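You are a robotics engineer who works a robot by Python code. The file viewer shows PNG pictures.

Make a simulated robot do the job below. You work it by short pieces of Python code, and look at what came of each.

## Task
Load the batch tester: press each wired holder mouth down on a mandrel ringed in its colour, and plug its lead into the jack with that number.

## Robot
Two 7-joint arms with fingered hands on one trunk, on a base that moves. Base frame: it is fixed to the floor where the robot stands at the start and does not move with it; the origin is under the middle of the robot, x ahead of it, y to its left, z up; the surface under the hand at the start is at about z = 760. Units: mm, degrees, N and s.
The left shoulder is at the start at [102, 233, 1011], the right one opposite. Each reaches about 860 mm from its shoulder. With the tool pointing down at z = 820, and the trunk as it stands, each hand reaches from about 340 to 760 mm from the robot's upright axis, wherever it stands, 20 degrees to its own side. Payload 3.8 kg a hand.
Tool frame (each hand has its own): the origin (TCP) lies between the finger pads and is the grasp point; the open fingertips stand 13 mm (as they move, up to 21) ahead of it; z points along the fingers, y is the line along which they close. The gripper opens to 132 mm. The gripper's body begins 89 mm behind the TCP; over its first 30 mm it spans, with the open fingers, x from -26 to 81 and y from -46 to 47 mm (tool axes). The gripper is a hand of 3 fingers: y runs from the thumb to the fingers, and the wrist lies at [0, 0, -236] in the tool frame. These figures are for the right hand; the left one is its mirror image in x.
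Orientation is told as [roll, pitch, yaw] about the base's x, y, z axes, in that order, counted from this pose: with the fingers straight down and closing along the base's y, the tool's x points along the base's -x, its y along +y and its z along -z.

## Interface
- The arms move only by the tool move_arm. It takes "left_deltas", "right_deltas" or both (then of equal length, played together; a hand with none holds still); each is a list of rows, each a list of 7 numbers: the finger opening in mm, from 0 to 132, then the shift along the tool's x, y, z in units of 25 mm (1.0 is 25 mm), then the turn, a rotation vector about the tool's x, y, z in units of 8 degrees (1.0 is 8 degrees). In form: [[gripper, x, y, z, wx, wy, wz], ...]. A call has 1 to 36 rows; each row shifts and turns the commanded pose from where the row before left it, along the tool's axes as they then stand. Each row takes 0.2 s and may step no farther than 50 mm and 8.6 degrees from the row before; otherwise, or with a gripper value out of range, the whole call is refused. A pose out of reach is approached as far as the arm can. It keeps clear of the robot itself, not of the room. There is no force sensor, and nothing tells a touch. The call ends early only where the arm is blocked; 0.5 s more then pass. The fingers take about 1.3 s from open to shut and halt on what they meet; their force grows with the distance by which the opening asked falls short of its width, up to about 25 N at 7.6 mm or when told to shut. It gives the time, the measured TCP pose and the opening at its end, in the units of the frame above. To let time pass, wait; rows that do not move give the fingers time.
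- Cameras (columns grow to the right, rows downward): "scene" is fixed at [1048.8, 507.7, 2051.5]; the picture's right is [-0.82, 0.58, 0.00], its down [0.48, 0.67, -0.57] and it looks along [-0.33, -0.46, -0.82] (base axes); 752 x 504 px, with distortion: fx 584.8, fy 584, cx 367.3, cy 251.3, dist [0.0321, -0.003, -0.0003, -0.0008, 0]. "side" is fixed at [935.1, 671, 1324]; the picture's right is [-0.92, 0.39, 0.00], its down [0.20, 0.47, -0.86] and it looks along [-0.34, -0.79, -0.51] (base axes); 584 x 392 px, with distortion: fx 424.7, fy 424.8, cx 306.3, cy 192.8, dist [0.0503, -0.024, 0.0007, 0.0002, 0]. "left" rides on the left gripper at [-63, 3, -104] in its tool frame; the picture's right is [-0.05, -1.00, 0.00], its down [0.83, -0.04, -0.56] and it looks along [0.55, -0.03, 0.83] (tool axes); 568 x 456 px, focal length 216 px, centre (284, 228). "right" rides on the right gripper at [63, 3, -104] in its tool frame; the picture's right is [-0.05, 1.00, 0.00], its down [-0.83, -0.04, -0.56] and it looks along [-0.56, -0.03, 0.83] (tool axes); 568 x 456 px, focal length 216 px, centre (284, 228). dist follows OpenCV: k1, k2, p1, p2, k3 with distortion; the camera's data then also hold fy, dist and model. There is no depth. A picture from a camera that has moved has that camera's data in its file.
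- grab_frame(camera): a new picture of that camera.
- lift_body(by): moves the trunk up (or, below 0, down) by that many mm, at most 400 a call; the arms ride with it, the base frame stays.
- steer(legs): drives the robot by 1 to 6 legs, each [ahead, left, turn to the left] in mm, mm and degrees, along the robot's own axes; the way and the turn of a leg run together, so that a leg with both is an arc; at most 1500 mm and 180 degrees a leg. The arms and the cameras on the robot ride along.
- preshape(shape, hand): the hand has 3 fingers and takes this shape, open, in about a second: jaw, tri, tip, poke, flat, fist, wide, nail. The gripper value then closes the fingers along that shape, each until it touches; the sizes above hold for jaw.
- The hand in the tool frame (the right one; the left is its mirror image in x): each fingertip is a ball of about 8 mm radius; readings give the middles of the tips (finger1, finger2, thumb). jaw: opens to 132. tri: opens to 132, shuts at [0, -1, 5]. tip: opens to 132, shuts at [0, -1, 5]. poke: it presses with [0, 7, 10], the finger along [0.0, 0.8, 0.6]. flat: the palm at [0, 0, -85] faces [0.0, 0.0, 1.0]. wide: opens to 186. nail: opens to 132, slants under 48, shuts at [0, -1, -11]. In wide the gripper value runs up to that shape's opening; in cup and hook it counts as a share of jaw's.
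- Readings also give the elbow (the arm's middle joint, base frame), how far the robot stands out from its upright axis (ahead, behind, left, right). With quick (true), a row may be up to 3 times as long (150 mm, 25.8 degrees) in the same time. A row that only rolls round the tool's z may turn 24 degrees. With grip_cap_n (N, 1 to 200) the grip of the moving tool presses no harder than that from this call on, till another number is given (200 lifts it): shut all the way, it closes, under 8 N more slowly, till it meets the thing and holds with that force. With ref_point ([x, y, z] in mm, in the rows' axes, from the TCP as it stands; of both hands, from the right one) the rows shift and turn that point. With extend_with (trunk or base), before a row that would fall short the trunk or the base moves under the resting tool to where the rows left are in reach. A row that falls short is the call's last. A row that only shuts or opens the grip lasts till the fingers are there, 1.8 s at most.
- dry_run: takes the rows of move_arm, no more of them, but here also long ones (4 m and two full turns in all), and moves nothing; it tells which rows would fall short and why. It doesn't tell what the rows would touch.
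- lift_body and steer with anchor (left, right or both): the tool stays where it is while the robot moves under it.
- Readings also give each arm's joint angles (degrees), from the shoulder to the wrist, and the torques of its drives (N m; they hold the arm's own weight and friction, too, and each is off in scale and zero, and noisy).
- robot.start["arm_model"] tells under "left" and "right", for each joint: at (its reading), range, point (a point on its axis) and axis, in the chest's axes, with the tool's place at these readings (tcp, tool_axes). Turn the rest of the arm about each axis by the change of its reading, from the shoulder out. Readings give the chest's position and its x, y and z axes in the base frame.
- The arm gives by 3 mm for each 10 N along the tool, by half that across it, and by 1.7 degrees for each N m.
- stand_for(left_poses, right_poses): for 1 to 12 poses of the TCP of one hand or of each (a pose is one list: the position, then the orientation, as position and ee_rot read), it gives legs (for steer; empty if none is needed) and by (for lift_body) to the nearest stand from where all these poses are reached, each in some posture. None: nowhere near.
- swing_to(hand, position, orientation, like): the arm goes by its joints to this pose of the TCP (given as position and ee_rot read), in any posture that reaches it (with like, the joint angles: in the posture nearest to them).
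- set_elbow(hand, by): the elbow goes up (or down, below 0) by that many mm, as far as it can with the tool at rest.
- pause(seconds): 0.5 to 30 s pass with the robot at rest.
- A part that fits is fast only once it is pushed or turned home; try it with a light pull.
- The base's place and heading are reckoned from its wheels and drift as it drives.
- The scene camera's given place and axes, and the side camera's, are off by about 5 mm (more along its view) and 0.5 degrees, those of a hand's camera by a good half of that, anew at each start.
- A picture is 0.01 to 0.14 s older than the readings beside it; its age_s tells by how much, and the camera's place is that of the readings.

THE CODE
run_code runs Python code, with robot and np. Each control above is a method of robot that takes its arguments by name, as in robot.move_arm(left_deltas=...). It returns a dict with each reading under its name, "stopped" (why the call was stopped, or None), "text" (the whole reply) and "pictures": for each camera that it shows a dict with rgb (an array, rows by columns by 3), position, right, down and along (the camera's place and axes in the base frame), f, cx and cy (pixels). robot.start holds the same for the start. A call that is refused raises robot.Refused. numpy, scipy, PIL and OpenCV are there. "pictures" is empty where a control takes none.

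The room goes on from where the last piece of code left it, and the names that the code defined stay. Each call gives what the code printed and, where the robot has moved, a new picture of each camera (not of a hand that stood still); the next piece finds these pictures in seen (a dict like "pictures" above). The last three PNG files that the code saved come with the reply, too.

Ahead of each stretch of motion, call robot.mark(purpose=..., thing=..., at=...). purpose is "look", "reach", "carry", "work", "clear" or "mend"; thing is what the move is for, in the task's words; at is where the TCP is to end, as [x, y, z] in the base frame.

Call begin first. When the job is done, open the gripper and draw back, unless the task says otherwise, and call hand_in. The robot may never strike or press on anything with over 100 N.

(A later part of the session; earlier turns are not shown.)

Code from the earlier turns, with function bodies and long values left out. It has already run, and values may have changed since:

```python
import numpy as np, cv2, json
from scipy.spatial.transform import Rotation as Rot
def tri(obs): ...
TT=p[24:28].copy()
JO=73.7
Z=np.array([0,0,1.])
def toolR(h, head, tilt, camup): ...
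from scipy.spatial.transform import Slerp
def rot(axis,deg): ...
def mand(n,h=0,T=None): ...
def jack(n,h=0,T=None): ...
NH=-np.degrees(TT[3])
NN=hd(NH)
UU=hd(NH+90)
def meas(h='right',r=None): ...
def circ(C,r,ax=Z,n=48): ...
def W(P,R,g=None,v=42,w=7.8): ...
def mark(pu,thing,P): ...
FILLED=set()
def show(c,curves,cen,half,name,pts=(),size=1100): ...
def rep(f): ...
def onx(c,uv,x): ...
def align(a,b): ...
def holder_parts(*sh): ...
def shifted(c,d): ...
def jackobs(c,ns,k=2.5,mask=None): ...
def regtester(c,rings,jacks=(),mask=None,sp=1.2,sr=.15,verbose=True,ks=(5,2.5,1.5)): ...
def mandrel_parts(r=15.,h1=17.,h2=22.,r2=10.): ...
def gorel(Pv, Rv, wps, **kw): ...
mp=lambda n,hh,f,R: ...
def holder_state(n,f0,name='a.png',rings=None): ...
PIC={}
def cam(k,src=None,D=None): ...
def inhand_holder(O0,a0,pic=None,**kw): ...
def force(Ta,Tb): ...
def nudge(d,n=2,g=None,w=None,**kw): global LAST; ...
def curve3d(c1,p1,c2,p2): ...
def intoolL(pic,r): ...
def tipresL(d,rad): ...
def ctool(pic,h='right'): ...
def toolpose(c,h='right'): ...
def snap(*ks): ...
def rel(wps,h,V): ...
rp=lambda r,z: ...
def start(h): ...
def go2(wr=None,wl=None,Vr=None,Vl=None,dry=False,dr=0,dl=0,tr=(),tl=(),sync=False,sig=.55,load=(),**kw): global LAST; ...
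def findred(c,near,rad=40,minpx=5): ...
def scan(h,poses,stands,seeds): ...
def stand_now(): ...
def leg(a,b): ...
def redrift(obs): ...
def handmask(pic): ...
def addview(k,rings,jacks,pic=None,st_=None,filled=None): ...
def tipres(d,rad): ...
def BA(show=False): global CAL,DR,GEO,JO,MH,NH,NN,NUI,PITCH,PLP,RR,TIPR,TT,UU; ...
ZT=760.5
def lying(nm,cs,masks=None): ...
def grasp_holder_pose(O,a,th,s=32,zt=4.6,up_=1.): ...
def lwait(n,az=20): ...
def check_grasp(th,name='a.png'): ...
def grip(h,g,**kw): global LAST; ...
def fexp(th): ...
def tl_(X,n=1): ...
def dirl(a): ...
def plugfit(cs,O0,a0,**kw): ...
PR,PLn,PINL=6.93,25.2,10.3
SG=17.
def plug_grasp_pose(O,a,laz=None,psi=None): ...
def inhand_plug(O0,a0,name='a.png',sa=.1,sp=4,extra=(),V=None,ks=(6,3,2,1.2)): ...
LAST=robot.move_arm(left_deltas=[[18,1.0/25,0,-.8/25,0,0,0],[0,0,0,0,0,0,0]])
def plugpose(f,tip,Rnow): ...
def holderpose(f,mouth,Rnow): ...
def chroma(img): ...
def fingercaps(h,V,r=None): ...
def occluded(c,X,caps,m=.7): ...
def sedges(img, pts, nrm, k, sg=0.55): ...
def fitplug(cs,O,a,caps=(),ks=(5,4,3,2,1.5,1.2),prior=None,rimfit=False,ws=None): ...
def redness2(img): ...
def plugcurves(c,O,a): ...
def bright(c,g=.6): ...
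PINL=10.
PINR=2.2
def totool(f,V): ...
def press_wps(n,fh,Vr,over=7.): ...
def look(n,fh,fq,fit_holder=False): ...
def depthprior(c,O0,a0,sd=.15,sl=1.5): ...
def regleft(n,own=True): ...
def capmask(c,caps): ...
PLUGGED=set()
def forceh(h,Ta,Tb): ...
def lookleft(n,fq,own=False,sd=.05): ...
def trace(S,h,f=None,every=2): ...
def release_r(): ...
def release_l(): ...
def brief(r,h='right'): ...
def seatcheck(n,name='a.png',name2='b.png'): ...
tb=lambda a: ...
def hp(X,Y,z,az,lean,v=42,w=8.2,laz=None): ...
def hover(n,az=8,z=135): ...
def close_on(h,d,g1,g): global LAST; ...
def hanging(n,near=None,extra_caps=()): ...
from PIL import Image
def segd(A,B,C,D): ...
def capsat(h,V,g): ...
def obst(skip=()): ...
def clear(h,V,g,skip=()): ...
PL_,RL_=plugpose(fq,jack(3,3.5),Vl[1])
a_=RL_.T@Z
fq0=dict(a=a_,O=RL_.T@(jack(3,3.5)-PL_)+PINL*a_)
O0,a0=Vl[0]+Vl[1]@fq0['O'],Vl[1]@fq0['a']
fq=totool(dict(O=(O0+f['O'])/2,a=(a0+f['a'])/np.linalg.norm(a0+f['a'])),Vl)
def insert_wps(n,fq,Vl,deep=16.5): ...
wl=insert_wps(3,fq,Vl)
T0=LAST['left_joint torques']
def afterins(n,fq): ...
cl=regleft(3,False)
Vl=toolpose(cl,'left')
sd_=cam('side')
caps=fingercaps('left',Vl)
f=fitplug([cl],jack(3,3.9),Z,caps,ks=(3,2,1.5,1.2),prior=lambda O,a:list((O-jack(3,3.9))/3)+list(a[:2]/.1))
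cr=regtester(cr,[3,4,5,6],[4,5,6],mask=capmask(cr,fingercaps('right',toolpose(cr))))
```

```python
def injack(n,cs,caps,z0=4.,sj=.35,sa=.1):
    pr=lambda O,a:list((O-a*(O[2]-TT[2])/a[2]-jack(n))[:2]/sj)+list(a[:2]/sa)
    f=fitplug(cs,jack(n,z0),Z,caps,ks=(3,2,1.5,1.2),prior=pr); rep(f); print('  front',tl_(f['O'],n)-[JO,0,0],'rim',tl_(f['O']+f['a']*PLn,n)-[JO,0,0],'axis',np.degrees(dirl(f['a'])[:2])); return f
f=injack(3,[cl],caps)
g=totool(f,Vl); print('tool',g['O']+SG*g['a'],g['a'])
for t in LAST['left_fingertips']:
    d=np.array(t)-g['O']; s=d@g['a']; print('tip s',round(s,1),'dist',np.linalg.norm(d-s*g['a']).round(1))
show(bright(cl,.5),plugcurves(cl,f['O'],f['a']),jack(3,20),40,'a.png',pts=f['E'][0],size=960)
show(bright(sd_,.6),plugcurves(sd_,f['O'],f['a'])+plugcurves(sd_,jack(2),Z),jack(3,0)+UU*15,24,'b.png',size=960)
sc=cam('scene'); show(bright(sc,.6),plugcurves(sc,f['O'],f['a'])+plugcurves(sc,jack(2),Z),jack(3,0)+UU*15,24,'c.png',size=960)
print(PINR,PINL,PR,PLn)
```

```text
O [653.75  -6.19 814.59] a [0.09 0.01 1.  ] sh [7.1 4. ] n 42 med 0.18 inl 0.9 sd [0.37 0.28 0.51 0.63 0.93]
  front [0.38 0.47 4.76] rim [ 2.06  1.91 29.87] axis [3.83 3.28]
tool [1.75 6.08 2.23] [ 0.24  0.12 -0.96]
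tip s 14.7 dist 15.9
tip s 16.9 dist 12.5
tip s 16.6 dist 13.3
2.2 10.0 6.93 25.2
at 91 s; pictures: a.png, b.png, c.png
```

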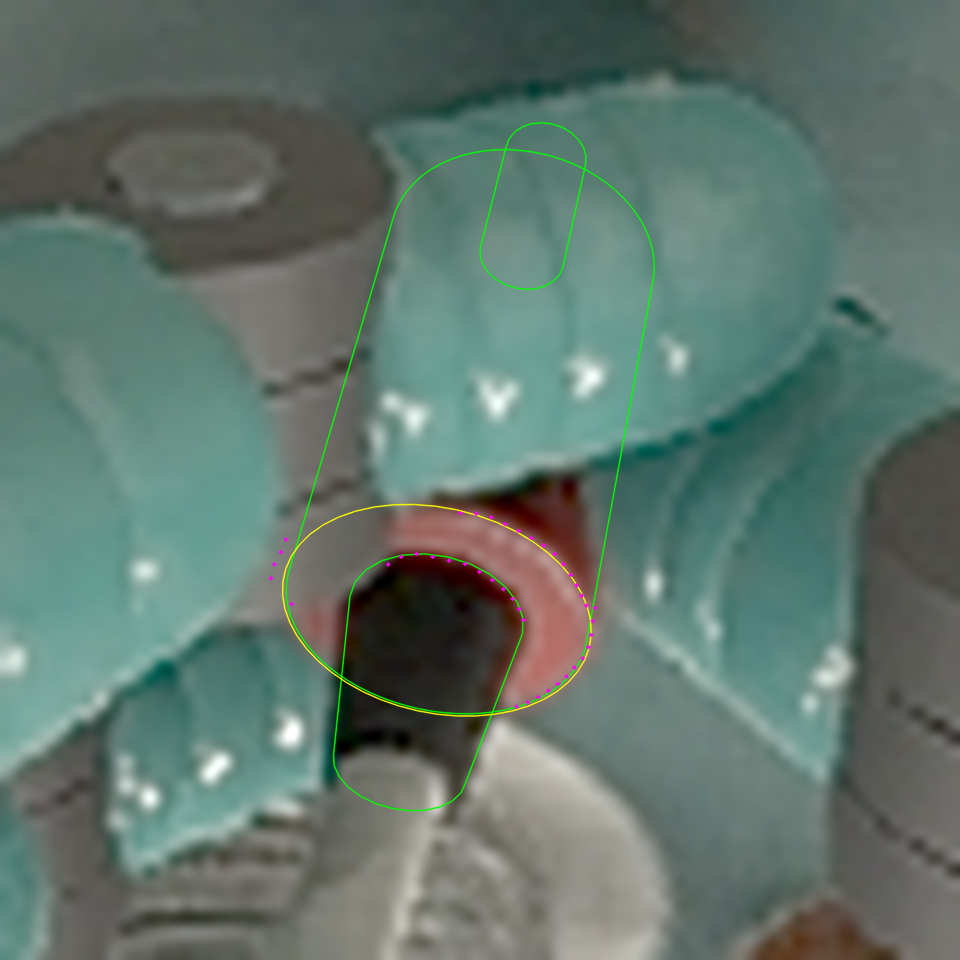

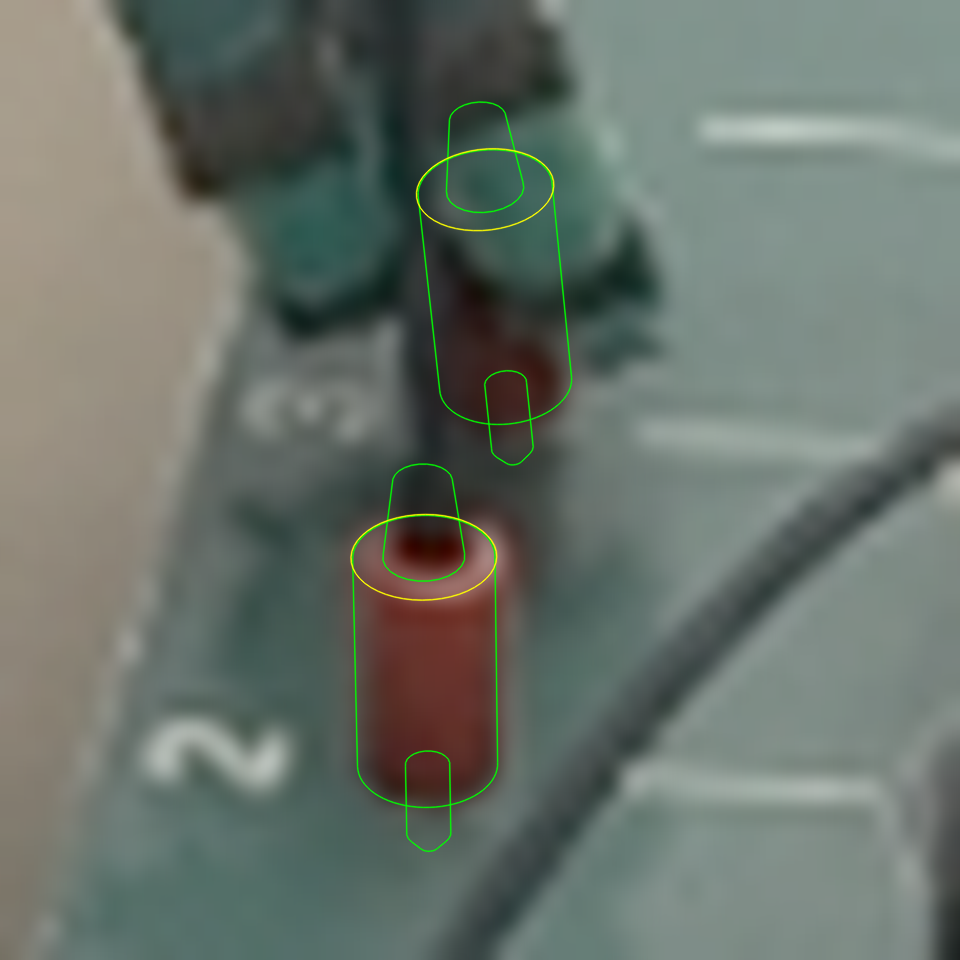

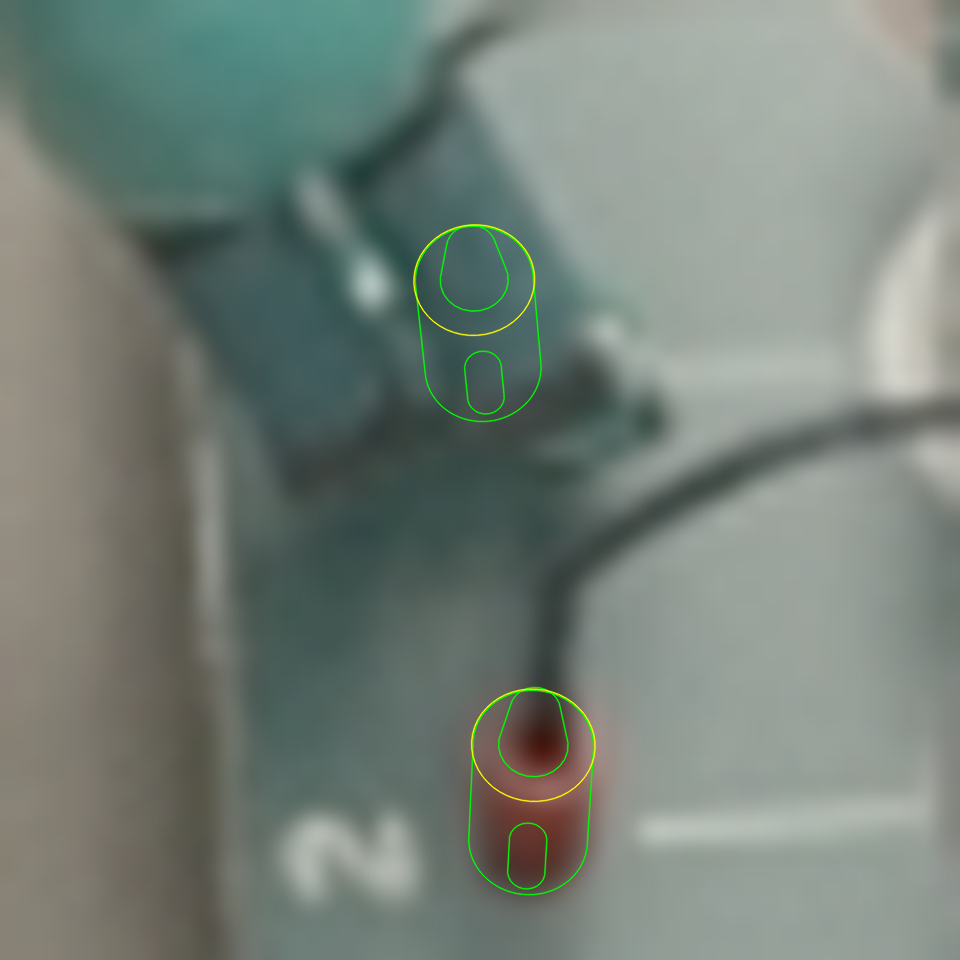

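```python
P,R=start('left'); d=-2.2*NN-2.0*UU
wl=[W(P+d*.6+Z*3.5,R,v=3),W(P+d+Z*2,R,v=2),W(P+d-Z*3,R,v=3)]
mark('work','plug the white lead into jack 3',P+d+Z*4); S=go2(None,wl,load=('left',))
print('force',forceh('left',T0,LAST['left_joint torques']),LAST['left_fingertips'])
snap(); cl=regleft(3,False); Vl=toolpose(cl,'left'); sd_=cam('side'); caps=fingercaps('left',Vl)
f=injack(3,[cl],caps,z0=1.5)
show(bright(cl,.5),plugcurves(cl,f['O'],f['a']),jack(3,20),40,'a.png',pts=f['E'][0],size=800)
show(bright(sd_,.6),plugcurves(sd_,jack(3),Z)+plugcurves(sd_,jack(2),Z),jack(3,0)+UU*15,24,'b.png',size=720)
cr=cam('right'); cr=regtester(cr,[3,4,5,6],[4,5,6],mask=capmask(cr,fingercaps('right',toolpose(cr))))
show(bright(cr,.6),plugcurves(cr,jack(3),Z),jack(3,10),30,'c.png',size=720)
```

```text
t 92.5 P [654.1 -14.5 827.9] grip 5.8 q [126  16 -71  41 -74  89  32] stopped None
   elbow(tf) [ 832.  431. 1029.]
   left rows 6 off [ 0.1 -1.9  7. ] [ 0.09 -0.34 -0.16]
force [  1.63   0.81 -11.91] [[-12.0, -2.0, 0.2], [11.5, 13.1, 5.6], [-0.9, -5.2, 1.4]]
reg: shift [ 1.11 -0.15 -1.26] rot [-0.01 -0.11  0.02] n 26 [4, 5, 6] med 0.09 jack res [-0.14 -0.    0.17 -0.19 -0.07 -0.08]
O [653.35  -6.23 810.93] a [ 0.02 -0.01  1.  ] sh [7.1 4. ] n 46 med 0.24 inl 0.89 sd [0.35 0.31 0.46 0.68 0.95]
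  front [0.06 0.23 1.11] rim [ 0.75  0.24 26.3 ] axis [1.59 0.02]
reg: shift [-0.59  0.37  0.11] rot [ 0.04 -0.09 -0.06] n 41 [4, 5] med 0.13 jack res [ 0.02 -0.1   0.11 -0.09]
at 93 s; pictures: scene, left, side, a.png, b.png, c.png
```

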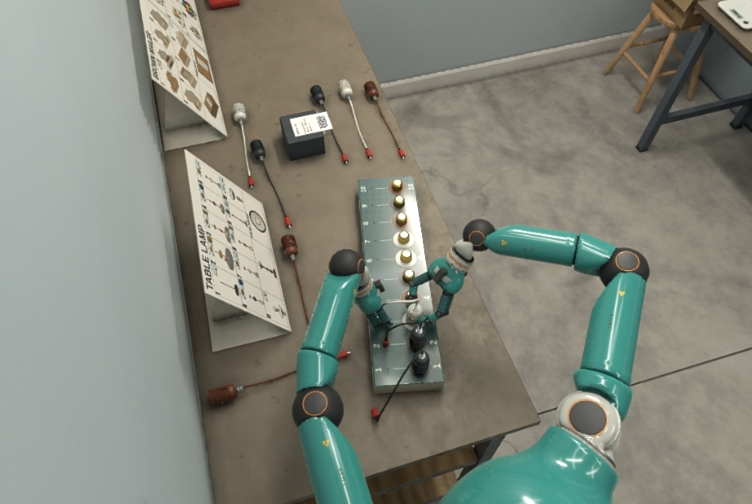

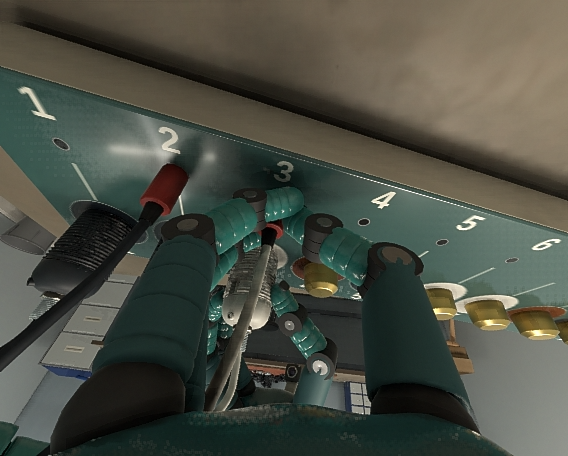

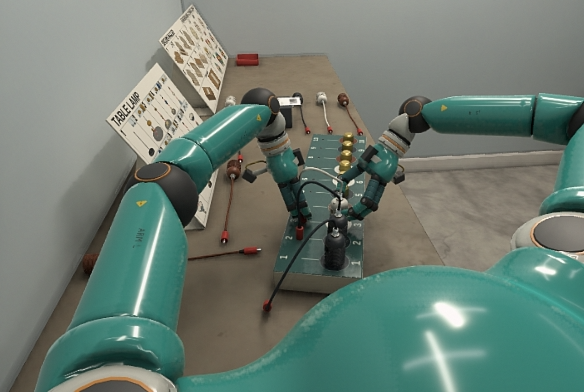

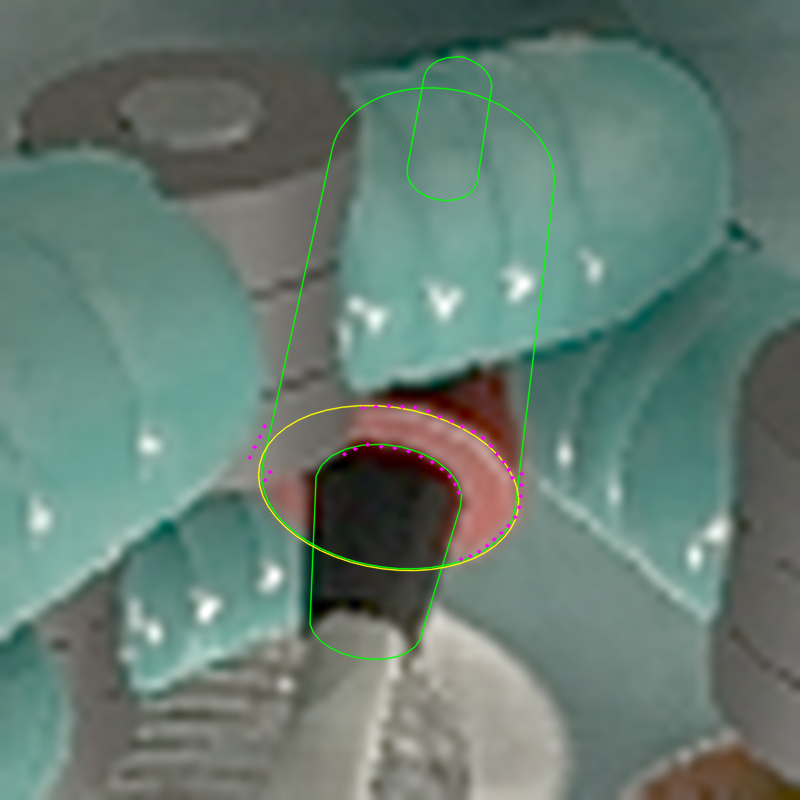

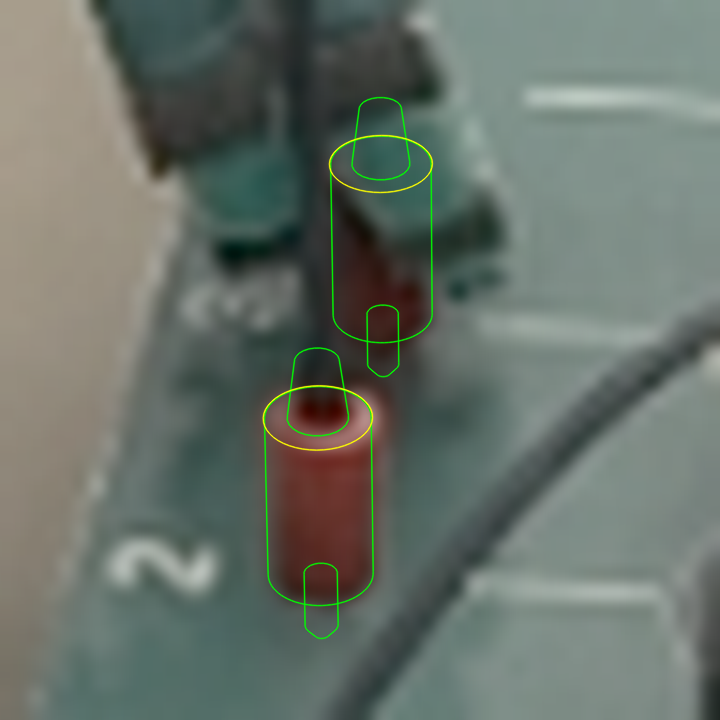

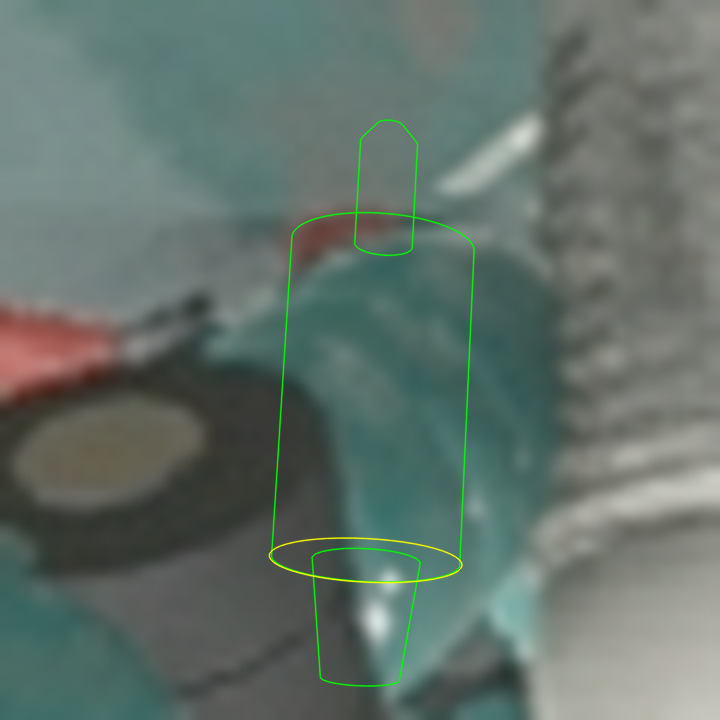

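```python
PLUGGED.add(3)
def lw(n_,u_,z_,n=1): return mand(n)+NN*n_+UU*u_+Z*z_
O1=lw(113,77,-44); a1=lw(104.5,98,-32.5)-O1; a1/=np.linalg.norm(a1)
cs=[cam('side'),cam('scene')]
f1=fitplug(cs,O1,a1,ks=(2,1.5,1.2),prior=lambda O,a:list((O-O1)/1.5)+list((a-a1)/.1)); rep(f1); print(tl_(f1['O']),dirl(f1['a']),np.degrees(np.arcsin(f1['a'][2])))
for i,nm in enumerate(('a.png','b.png')): show(bright(cs[i],.8),plugcurves(cs[i],f1['O'],f1['a']),O1,20,nm,pts=f1['E'][i],size=600)
def tablegrasp(O,a,lean=24,s=17.,up=0.):
    head=np.degrees(np.arctan2(-a[1],-a[0])); R=toolR('left',head,lean,True); return O+a*s-R@np.array([0,1.,4.5])+Z*up,R,head
Pg,Rg,head=tablegrasp(f1['O'],f1['a']); print(head,Rg.T@f1['a'],[round(min(A[2],B[2])-r-ZT,1) for A,B,r in capsat('left',(Pg,Rg),30)])
P,R=meas('left'); Rm=Rot.from_matrix([R,Rg]); Rh=Slerp([0,1],Rm)
wl=release_l()[:2]+[W(P+NN*38+Z*30,R,32,v=22),W(lw(135,10,70),Rh(.55).as_matrix(),32,v=36,w=8.2),W(Pg-Rg[:,2]*45,Rg,32,v=30,w=8.2)]
Pr,Rr=meas(); Plook=lw(-25,-45,175); Rlook=toolR('right',NH+15,45,False)
wr=release_r()+[W(Plook,Rlook,47,v=30)]
S=go2(wr,wl,dry=True); trace(S,'left'); trace(S,'right',every=3)
print([clear('left',s[:2],s[2],(3,) if i<6 else ())[0][0] for i,s in enumerate(S['left'])])
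print([clear('right',s[:2],s[2],(3,) if i<6 else ())[0][0] for i,s in enumerate(S['right'])])
```

```text
O [785.78 145.19 765.97] a [0.24 0.87 0.43] sh [7.1 4. ] n 40 med 0.32 inl 0.7 sd [0.49 1.07 1.1  2.97 1.51]
[111.04  77.95 -43.86] [-0.23  0.87  0.43] 25.640532752294767
-105.45675767871474 [ 0.65 -0.   -0.76] [np.float64(-1.1), np.float64(14.1), np.float64(16.8), np.float64(43.1), np.float64(8.6), np.float64(23.9), np.float64(26.6), np.float64(52.9), np.float64(4.7), np.float64(19.2), np.float64(21.9), np.float64(48.3)]
18 rows ['every row is in reach']
0 tcp [627. 185. 823.] wrist [ 701.  165. 1046.] elbow [ 832.  433. 1026.] [126  16 -72  41 -74  89  32] 0.0
2 tcp [629. 184. 829.] wrist [ 702.  164. 1053.] elbow [ 829.  434. 1030.] [127  16 -72  40 -73  89  31] 0.0
4 tcp [654. 179. 850.] wrist [ 727.  159. 1073.] elbow [ 838.  435. 1041.] [128  18 -72  38 -72  92  28] 0.0
6 tcp [676. 204. 863.] wrist [ 731.  190. 1092.] elbow [ 885.  444. 1053.] [128  27 -73  55 -73  92  27] 0.0
8 tcp [691. 245. 870.] wrist [ 724.  245. 1103.] elbow [ 928.  460. 1067.] [129  35 -74  76 -77  90  23] 0.0
10 tcp [706. 285. 876.] wrist [ 720.  305. 1111.] elbow [ 962.  479. 1082.] [130  43 -74  93 -80  89  19] 0.0
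12 tcp [711. 326. 867.] wrist [ 712.  370. 1099.] elbow [ 984.  494. 1088.] [130  47 -75 109 -86  87  15] 0.0
14 tcp [707. 367. 844.] wrist [ 702.  436. 1069.] elbow [ 994.  501. 1087.] [130  50 -78 124 -94  85  13] 0.0
16 tcp [703. 405. 822.] wrist [ 699.  498. 1039.] elbow [ 995.  500. 1084.] [ 130   50  -81  137 -104   84   13] 0.0
17 tcp [703. 411. 819.] wrist [ 699.  507. 1034.] elbow [ 994.  500. 1083.] [ 129   49  -82  139 -106   84   13] 0.0
0 tcp [546. 206. 838.] wrist [ 396.  153. 1012.] elbow [ 172.  346. 1060.] [111  90 -82 100 -41  59  17] 0.0
3 tcp [536. 201. 860.] wrist [ 386.  148. 1034.] elbow [ 167.  351. 1066.] [112  91 -81  99 -40  63  17] 0.0
6 tcp [523. 222. 921.] wrist [ 366.  183. 1093.] elbow [ 142.  381. 1086.] [118  99 -78 106 -40  64  29] 0.0
9 tcp [543. 281. 979.] wrist [ 377.  272. 1146.] elbow [ 118.  415. 1101.] [125 106 -74 122 -46  57  57] 0.0
12 tcp [545. 287. 985.] wrist [ 378.  281. 1152.] elbow [ 117.  418. 1102.] [125 107 -72 124 -47  57  61] 0.0
15 tcp [545. 287. 985.] wrist [ 378.  281. 1152.] elbow [ 117.  418. 1102.] [125 107 -72 124 -47  57  61] 0.0
17 tcp [545. 287. 985.] wrist [ 378.  281. 1152.] elbow [ 117.  418. 1102.] [124 107 -71 124 -47  57  61] 0.0
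[(np.float64(20.6), 'P2', 5), (np.float64(22.0), 'P2', 5), (np.float64(17.7), 'P2', 5), (np.float64(21.2), 'S2', 1), (np.float64(30.4), 'S2', 1), (np.float64(33.0), 'S2', 0), (np.float64(26.9), 'S2', 0), (np.float64(32.5), 'S2', 0), (np.float64(42.4), 'S2', 8), (np.float64(41.5), 'S2', 8), (np.float64(49.5), 'S2', 8), (np.float64(61.0), 'S2', 8), (np.float64(71.2), 'S2', 8), (np.float64(68.8), 'H1', 11), (np.float64(66.3), 'H1', 11), (np.float64(75.3), 'H1', 11), (np.float64(90.1), 'H1', 11), (np.float64(96.3), 'H1', 11)]
[(np.float64(13.6), 'H2', 5), (np.float64(15.0), 'H2', 5), (np.float64(10.8), 'H2', 4), (np.float64(16.9), 'H2', 4), (np.float64(35.0), 'H2', 4), (np.float64(45.2), 'N2', 4), (np.float64(30.1), 'N3', 8), (np.float64(44.6), 'N3', 8), (np.float64(66.9), 'N3', 8), (np.float64(81.7), 'N1', 0), (np.float64(85.2), 'N1', 0), (np.float64(85.2), 'N1', 0), (np.float64(85.2), 'N1', 0), (np.float64(85.2), 'N1', 0), (np.float64(85.2), 'N1', 0), (np.float64(85.2), 'N1', 0), (np.float64(85.2), 'N1', 0), (np.float64(85.2), 'N1', 0)]
at 93 s; pictures: scene, side, a.png, b.png
```

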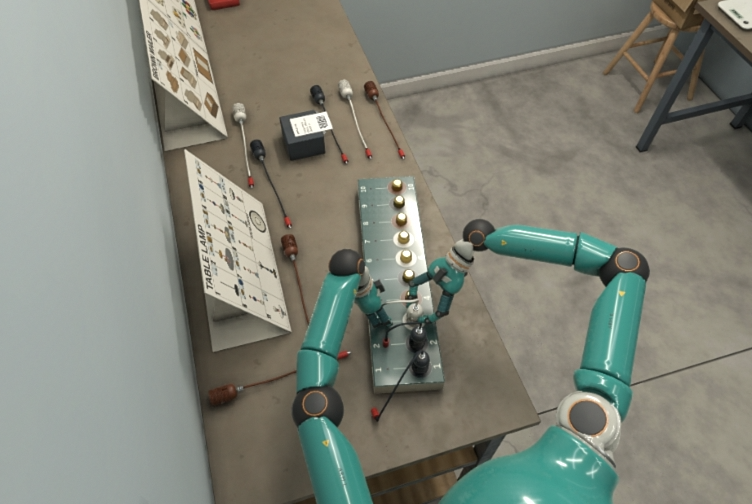

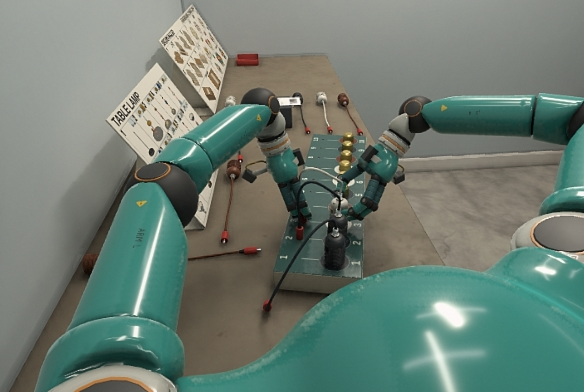

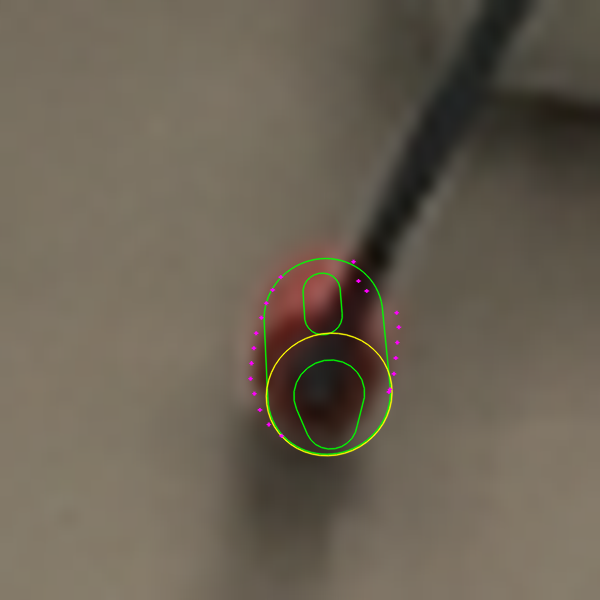

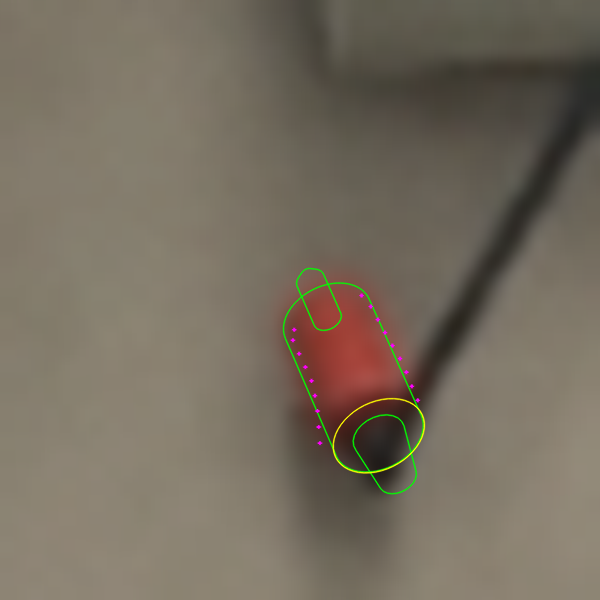

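```python
def tablegrasp(O,a,lean=27,s=16.,up=0.,roll=9):
    head=np.degrees(np.arctan2(-a[1],-a[0])); R=toolR('left',head,lean,True); R2=rot(a,roll)@R
    if R2[2,1]<0: R2=rot(a,-roll)@R
    return O+a*s-R2@np.array([0,1.,4.5])+Z*up,R2,head
O1=(O1+f1['O'])/2; a1=a1+f1['a']; a1/=np.linalg.norm(a1)
Pg,Rg,head=tablegrasp(O1,a1); print(head,Rg.T@a1,[round(min(A[2],B[2])-r-ZT,1) for A,B,r in capsat('left',(Pg,Rg),26)][::4])
Rh=Slerp([0,1],Rot.from_matrix([R,Rg]))
wl=release_l()[:2]+[W(P+NN*38+Z*30,R,32,v=22),W(lw(125,10,65),Rh(.55).as_matrix(),30,v=36,w=8.2),W(Pg+Z*42,Rg,28,v=30,w=8.2)]
S=go2(wr,wl,dry=True); trace(S,'left',every=4); print(robot.start['arm_model']['left'].keys() if hasattr(robot.start['arm_model']['left'],'keys') else '')
if S['ok']:
    mark('mend','plug of the black lead at no. 1, which had toppled onto the table',Pg+Z*42); go2(wr,wl)
    snap(); 
    for k,nm in (('left','a.png'),('right','b.png')):
        im=Image.fromarray(PIC[k]['rgb']); im.resize((im.width*2,im.height*2),Image.LANCZOS).save(nm)
```

```text
-102.01152788005425 [ 0.6  0.  -0.8] [np.float64(1.0), np.float64(11.6), np.float64(1.1)]
19 rows ['every row is in reach']
0 tcp [627. 185. 822.] wrist [ 701.  165. 1046.] elbow [ 832.  433. 1026.] [126  16 -72  41 -74  89  32] 0.0
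4 tcp [652. 179. 848.] wrist [ 725.  159. 1071.] elbow [ 837.  435. 1041.] [128  18 -72  38 -72  92  28] 0.0
8 tcp [683. 238. 866.] wrist [ 711.  233. 1100.] elbow [ 910.  453. 1067.] [130  32 -75  71 -76  92  24] 0.0
12 tcp [703. 313. 869.] wrist [ 687.  349. 1102.] elbow [ 956.  480. 1097.] [133  42 -78 102 -85  90  17] 0.0
16 tcp [703. 375. 830.] wrist [ 670.  464. 1046.] elbow [ 963.  485. 1101.] [ 134   44  -84  128 -101   88   12] 0.0
18 tcp [703. 392. 819.] wrist [ 670.  497. 1028.] elbow [ 960.  483. 1101.] [ 134   43  -87  135 -107   88   12] 0.0
dict_keys(['at', 'range', 'point', 'axis', 'slides', 'tcp', 'tool_axes'])
t 96.6 P [609.4 106.8 986.2] grip 46.2 q [126 106 -72 124 -48  58  62] stopped None
   elbow(tf) [ 119.  411. 1102.]
   right rows 19 off [ 3.3 -1.7  1.4] [ 0.12  0.69 -0.13]
t 96.6 P [789.1 159.8 820.2] grip 29.0 q [ 131   43  -83  135 -107   92   11] stopped None
   elbow(tf) [ 964.  475. 1080.]
   left rows 19 off [ 0.6 -0.9  1.4] [ 0.   -0.37  0.12]
at 97 s; pictures: scene, right, left, side, a.png, b.png
```

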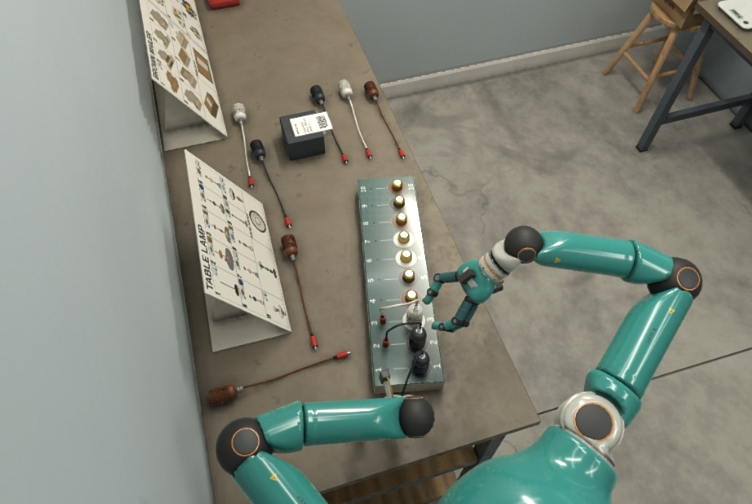

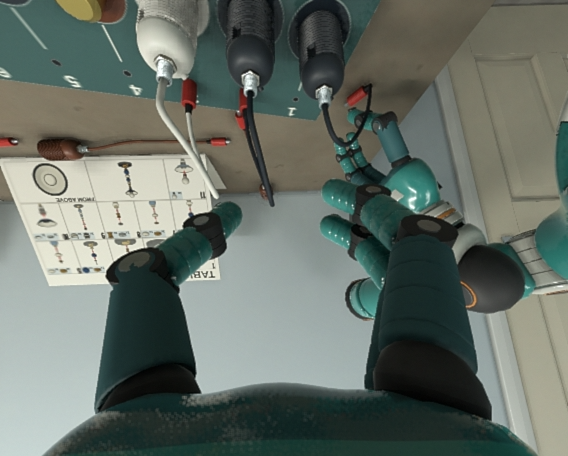

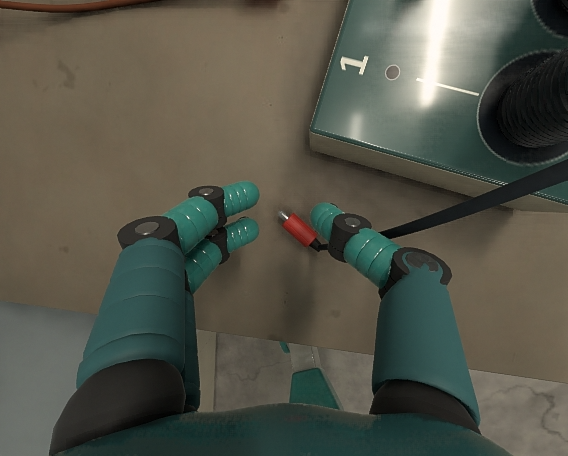

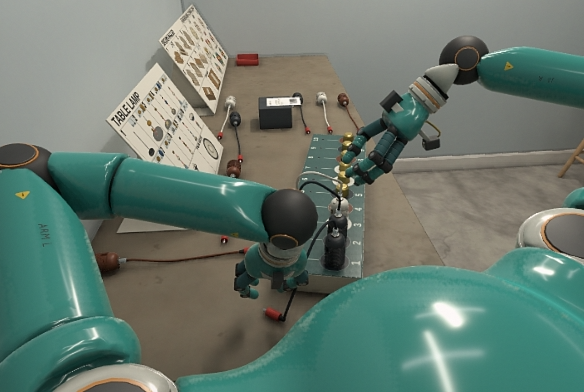

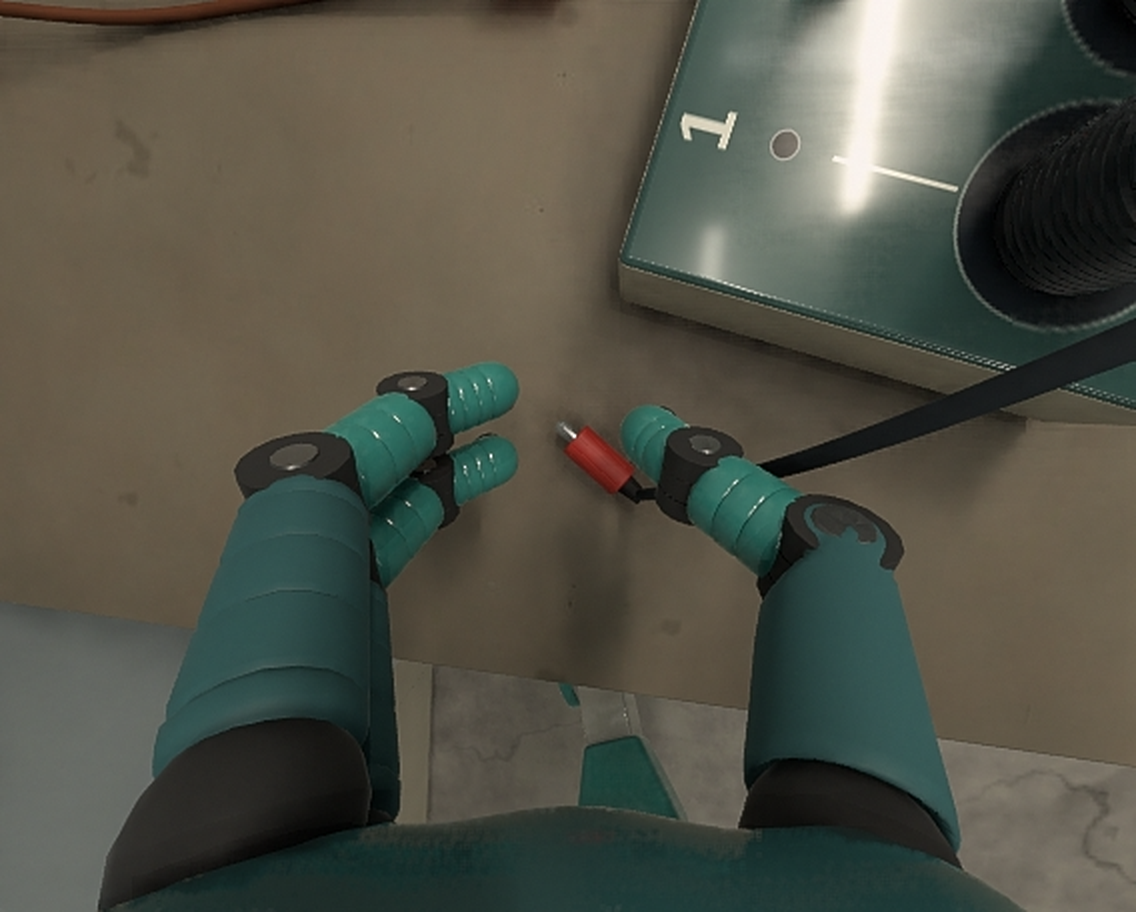

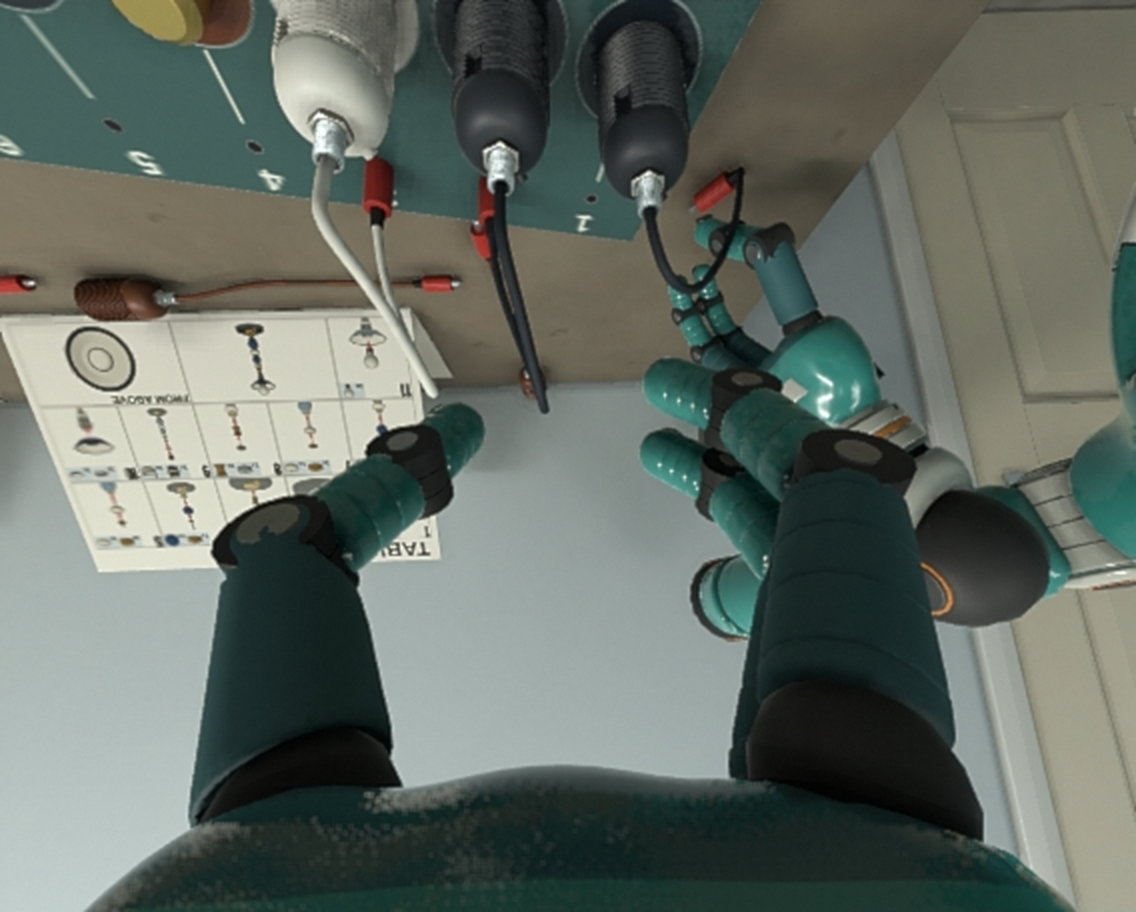

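```python
cl=cam('left'); cl=regtester(cl,[1,2],[1,1],mask=capmask(cl,fingercaps('left',toolpose(cl,'left')))); Vl=toolpose(cl,'left')
cr=cam('right'); cr=regtester(cr,[1,2,3,4],[1,4,5],mask=capmask(cr,fingercaps('right',toolpose(cr)))); Vr=toolpose(cr); sd_=cam('side')
A,e=tri([(cl,np.array([573,438])/2),(cr,np.array([697,203])/2)]); B,e2=tri([(cl,np.array([624,481])/2),(cr,np.array([730,180])/2)]); print(tl_(A),e,tl_(B),e2)
a0=(B-A)/np.linalg.norm(B-A); caps=fingercaps('left',Vl)
f1=fitplug([cl,cr,sd_],A,a0,caps,ks=(4,3,2,1.5,1.2)); rep(f1); print(tl_(f1['O']),dirl(f1['a']),'incl',np.degrees(np.arcsin(f1['a'][2])),'lead end',tl_(f1['O']+f1['a']*35))
for i,(c_,nm,hh) in enumerate(((cl,'a.png',35),(cr,'b.png',30),(sd_,'c.png',60))): show(bright(c_,.8),plugcurves(c_,f1['O'],f1['a']),f1['O']+f1['a']*12+(Z*40 if i==2 else 0),hh,nm,pts=f1['E'][i],size=840)
print([ (tl_(A_).round(),tl_(B_).round()) for A_,B_,r in caps[8:]])
```

```text
reg: shift [ 1.    0.65 -1.18] rot [ 0.06 -0.04  0.09] n 31 [1, 1] med 0.115 jack res [-0.06  0.23 -0.06  0.23]
reg: shift [0.38 1.21 0.24] rot [-0.06 -0.07  0.  ] n 40 [1, 4, 5] med 0.09 jack res [ 0.03 -0.1   0.04 -0.14 -0.02 -0.19]
[108.28  96.44 -43.34] [array([-0.2, -0.8]), array([ 0.4, -0.1])] [ 83.12 106.96 -41.35] [array([0. , 0.1]), array([-0.,  0.])]
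O [791.97 163.05 768.06] a [-0.58  0.81  0.01] sh [7.1 4. ] n 141 med 0.15 inl 0.97 sd [0.1  0.14 0.33 0.97 0.94]
[107.29  96.47 -41.77] [-0.91  0.41  0.01] incl 0.5227281560839568 lead end [ 75.3  110.68 -41.45]
[(array([84., 85.,  4.]), array([72., 91., 21.])), (array([72., 91., 21.]), array([72., 91., 21.])), (array([72., 91., 21.]), array([47., 99., 46.])), (array([47., 99., 46.]), array([ 54., 123.,  91.]))]
at 97 s; pictures: a.png, b.png, c.png
```

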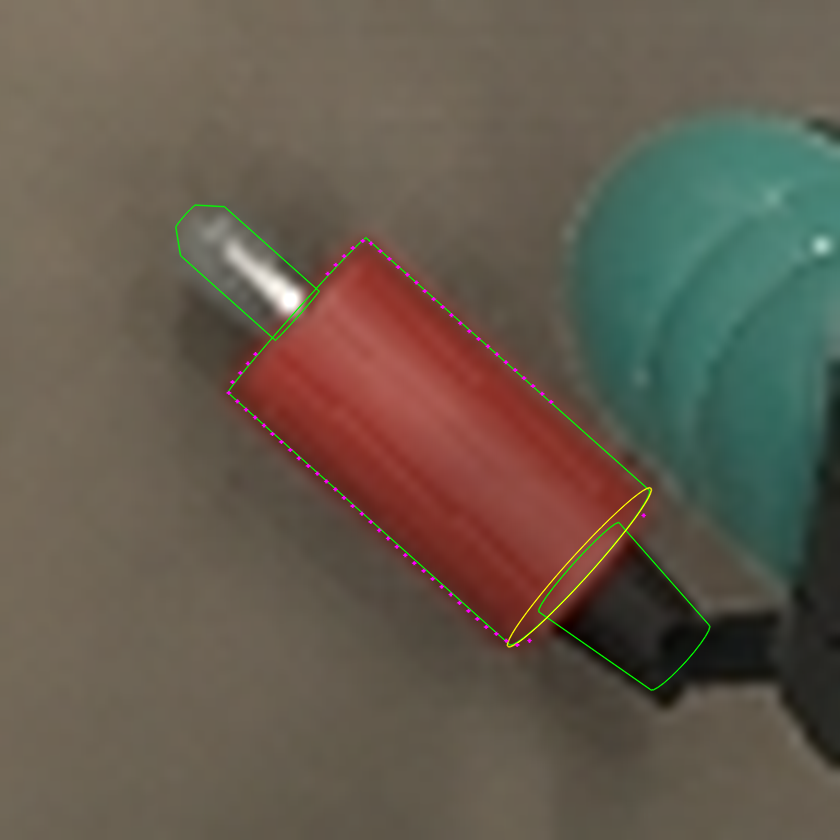

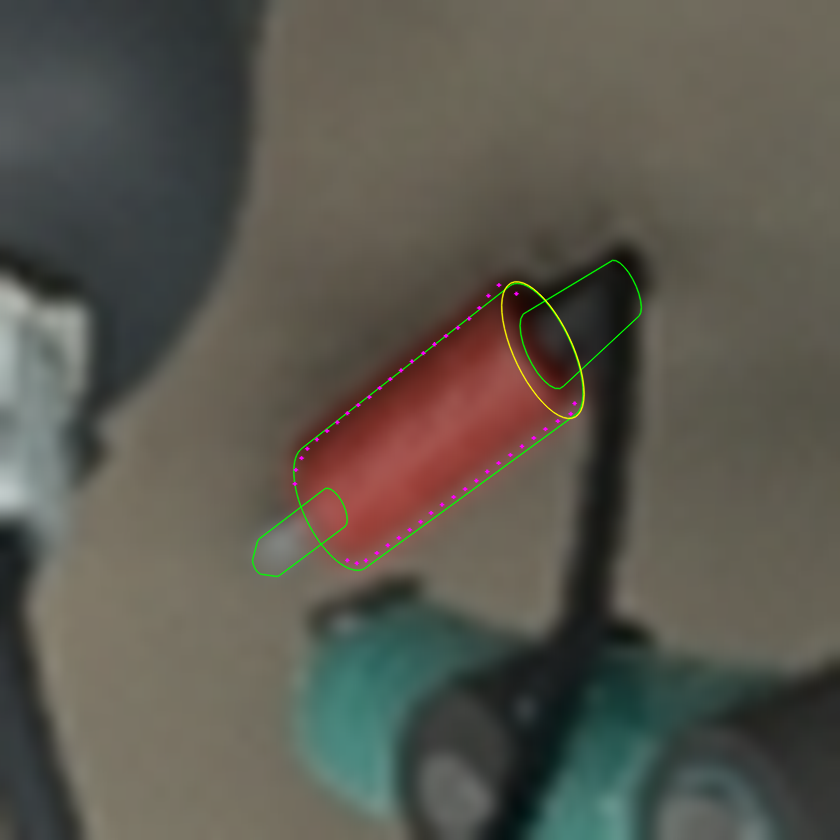

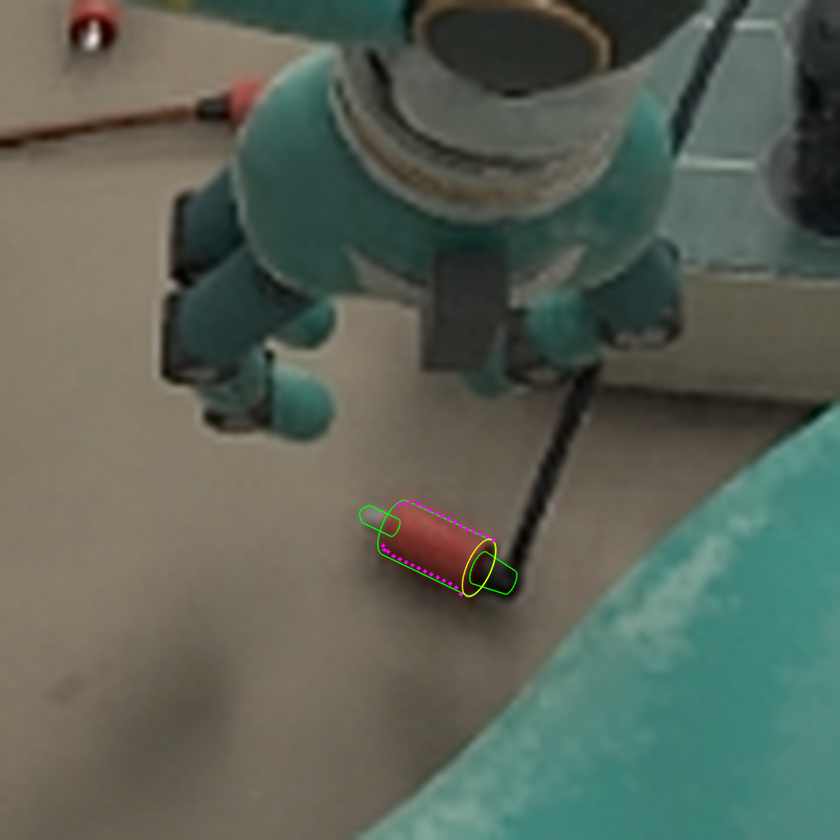

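```python
(x0,y0),s=show(bright(cr,.7),[],lw(50,60,40),(45,45),'a.png',size=1080); print(x0,y0,s)
(x0,y0),s=show(bright(sd_,.7),[],lw(40,50,35),(45,60),'b.png',size=1080); print(x0,y0,s)
sc=cam('scene'); (x0,y0),s=show(bright(sc,.7),[],lw(40,50,35),(45,45),'c.png',size=900); print(x0,y0,s)
```

```text
308 75 12
263 201 9
360 337 10
at 97 s; pictures: a.png, b.png, c.png
```

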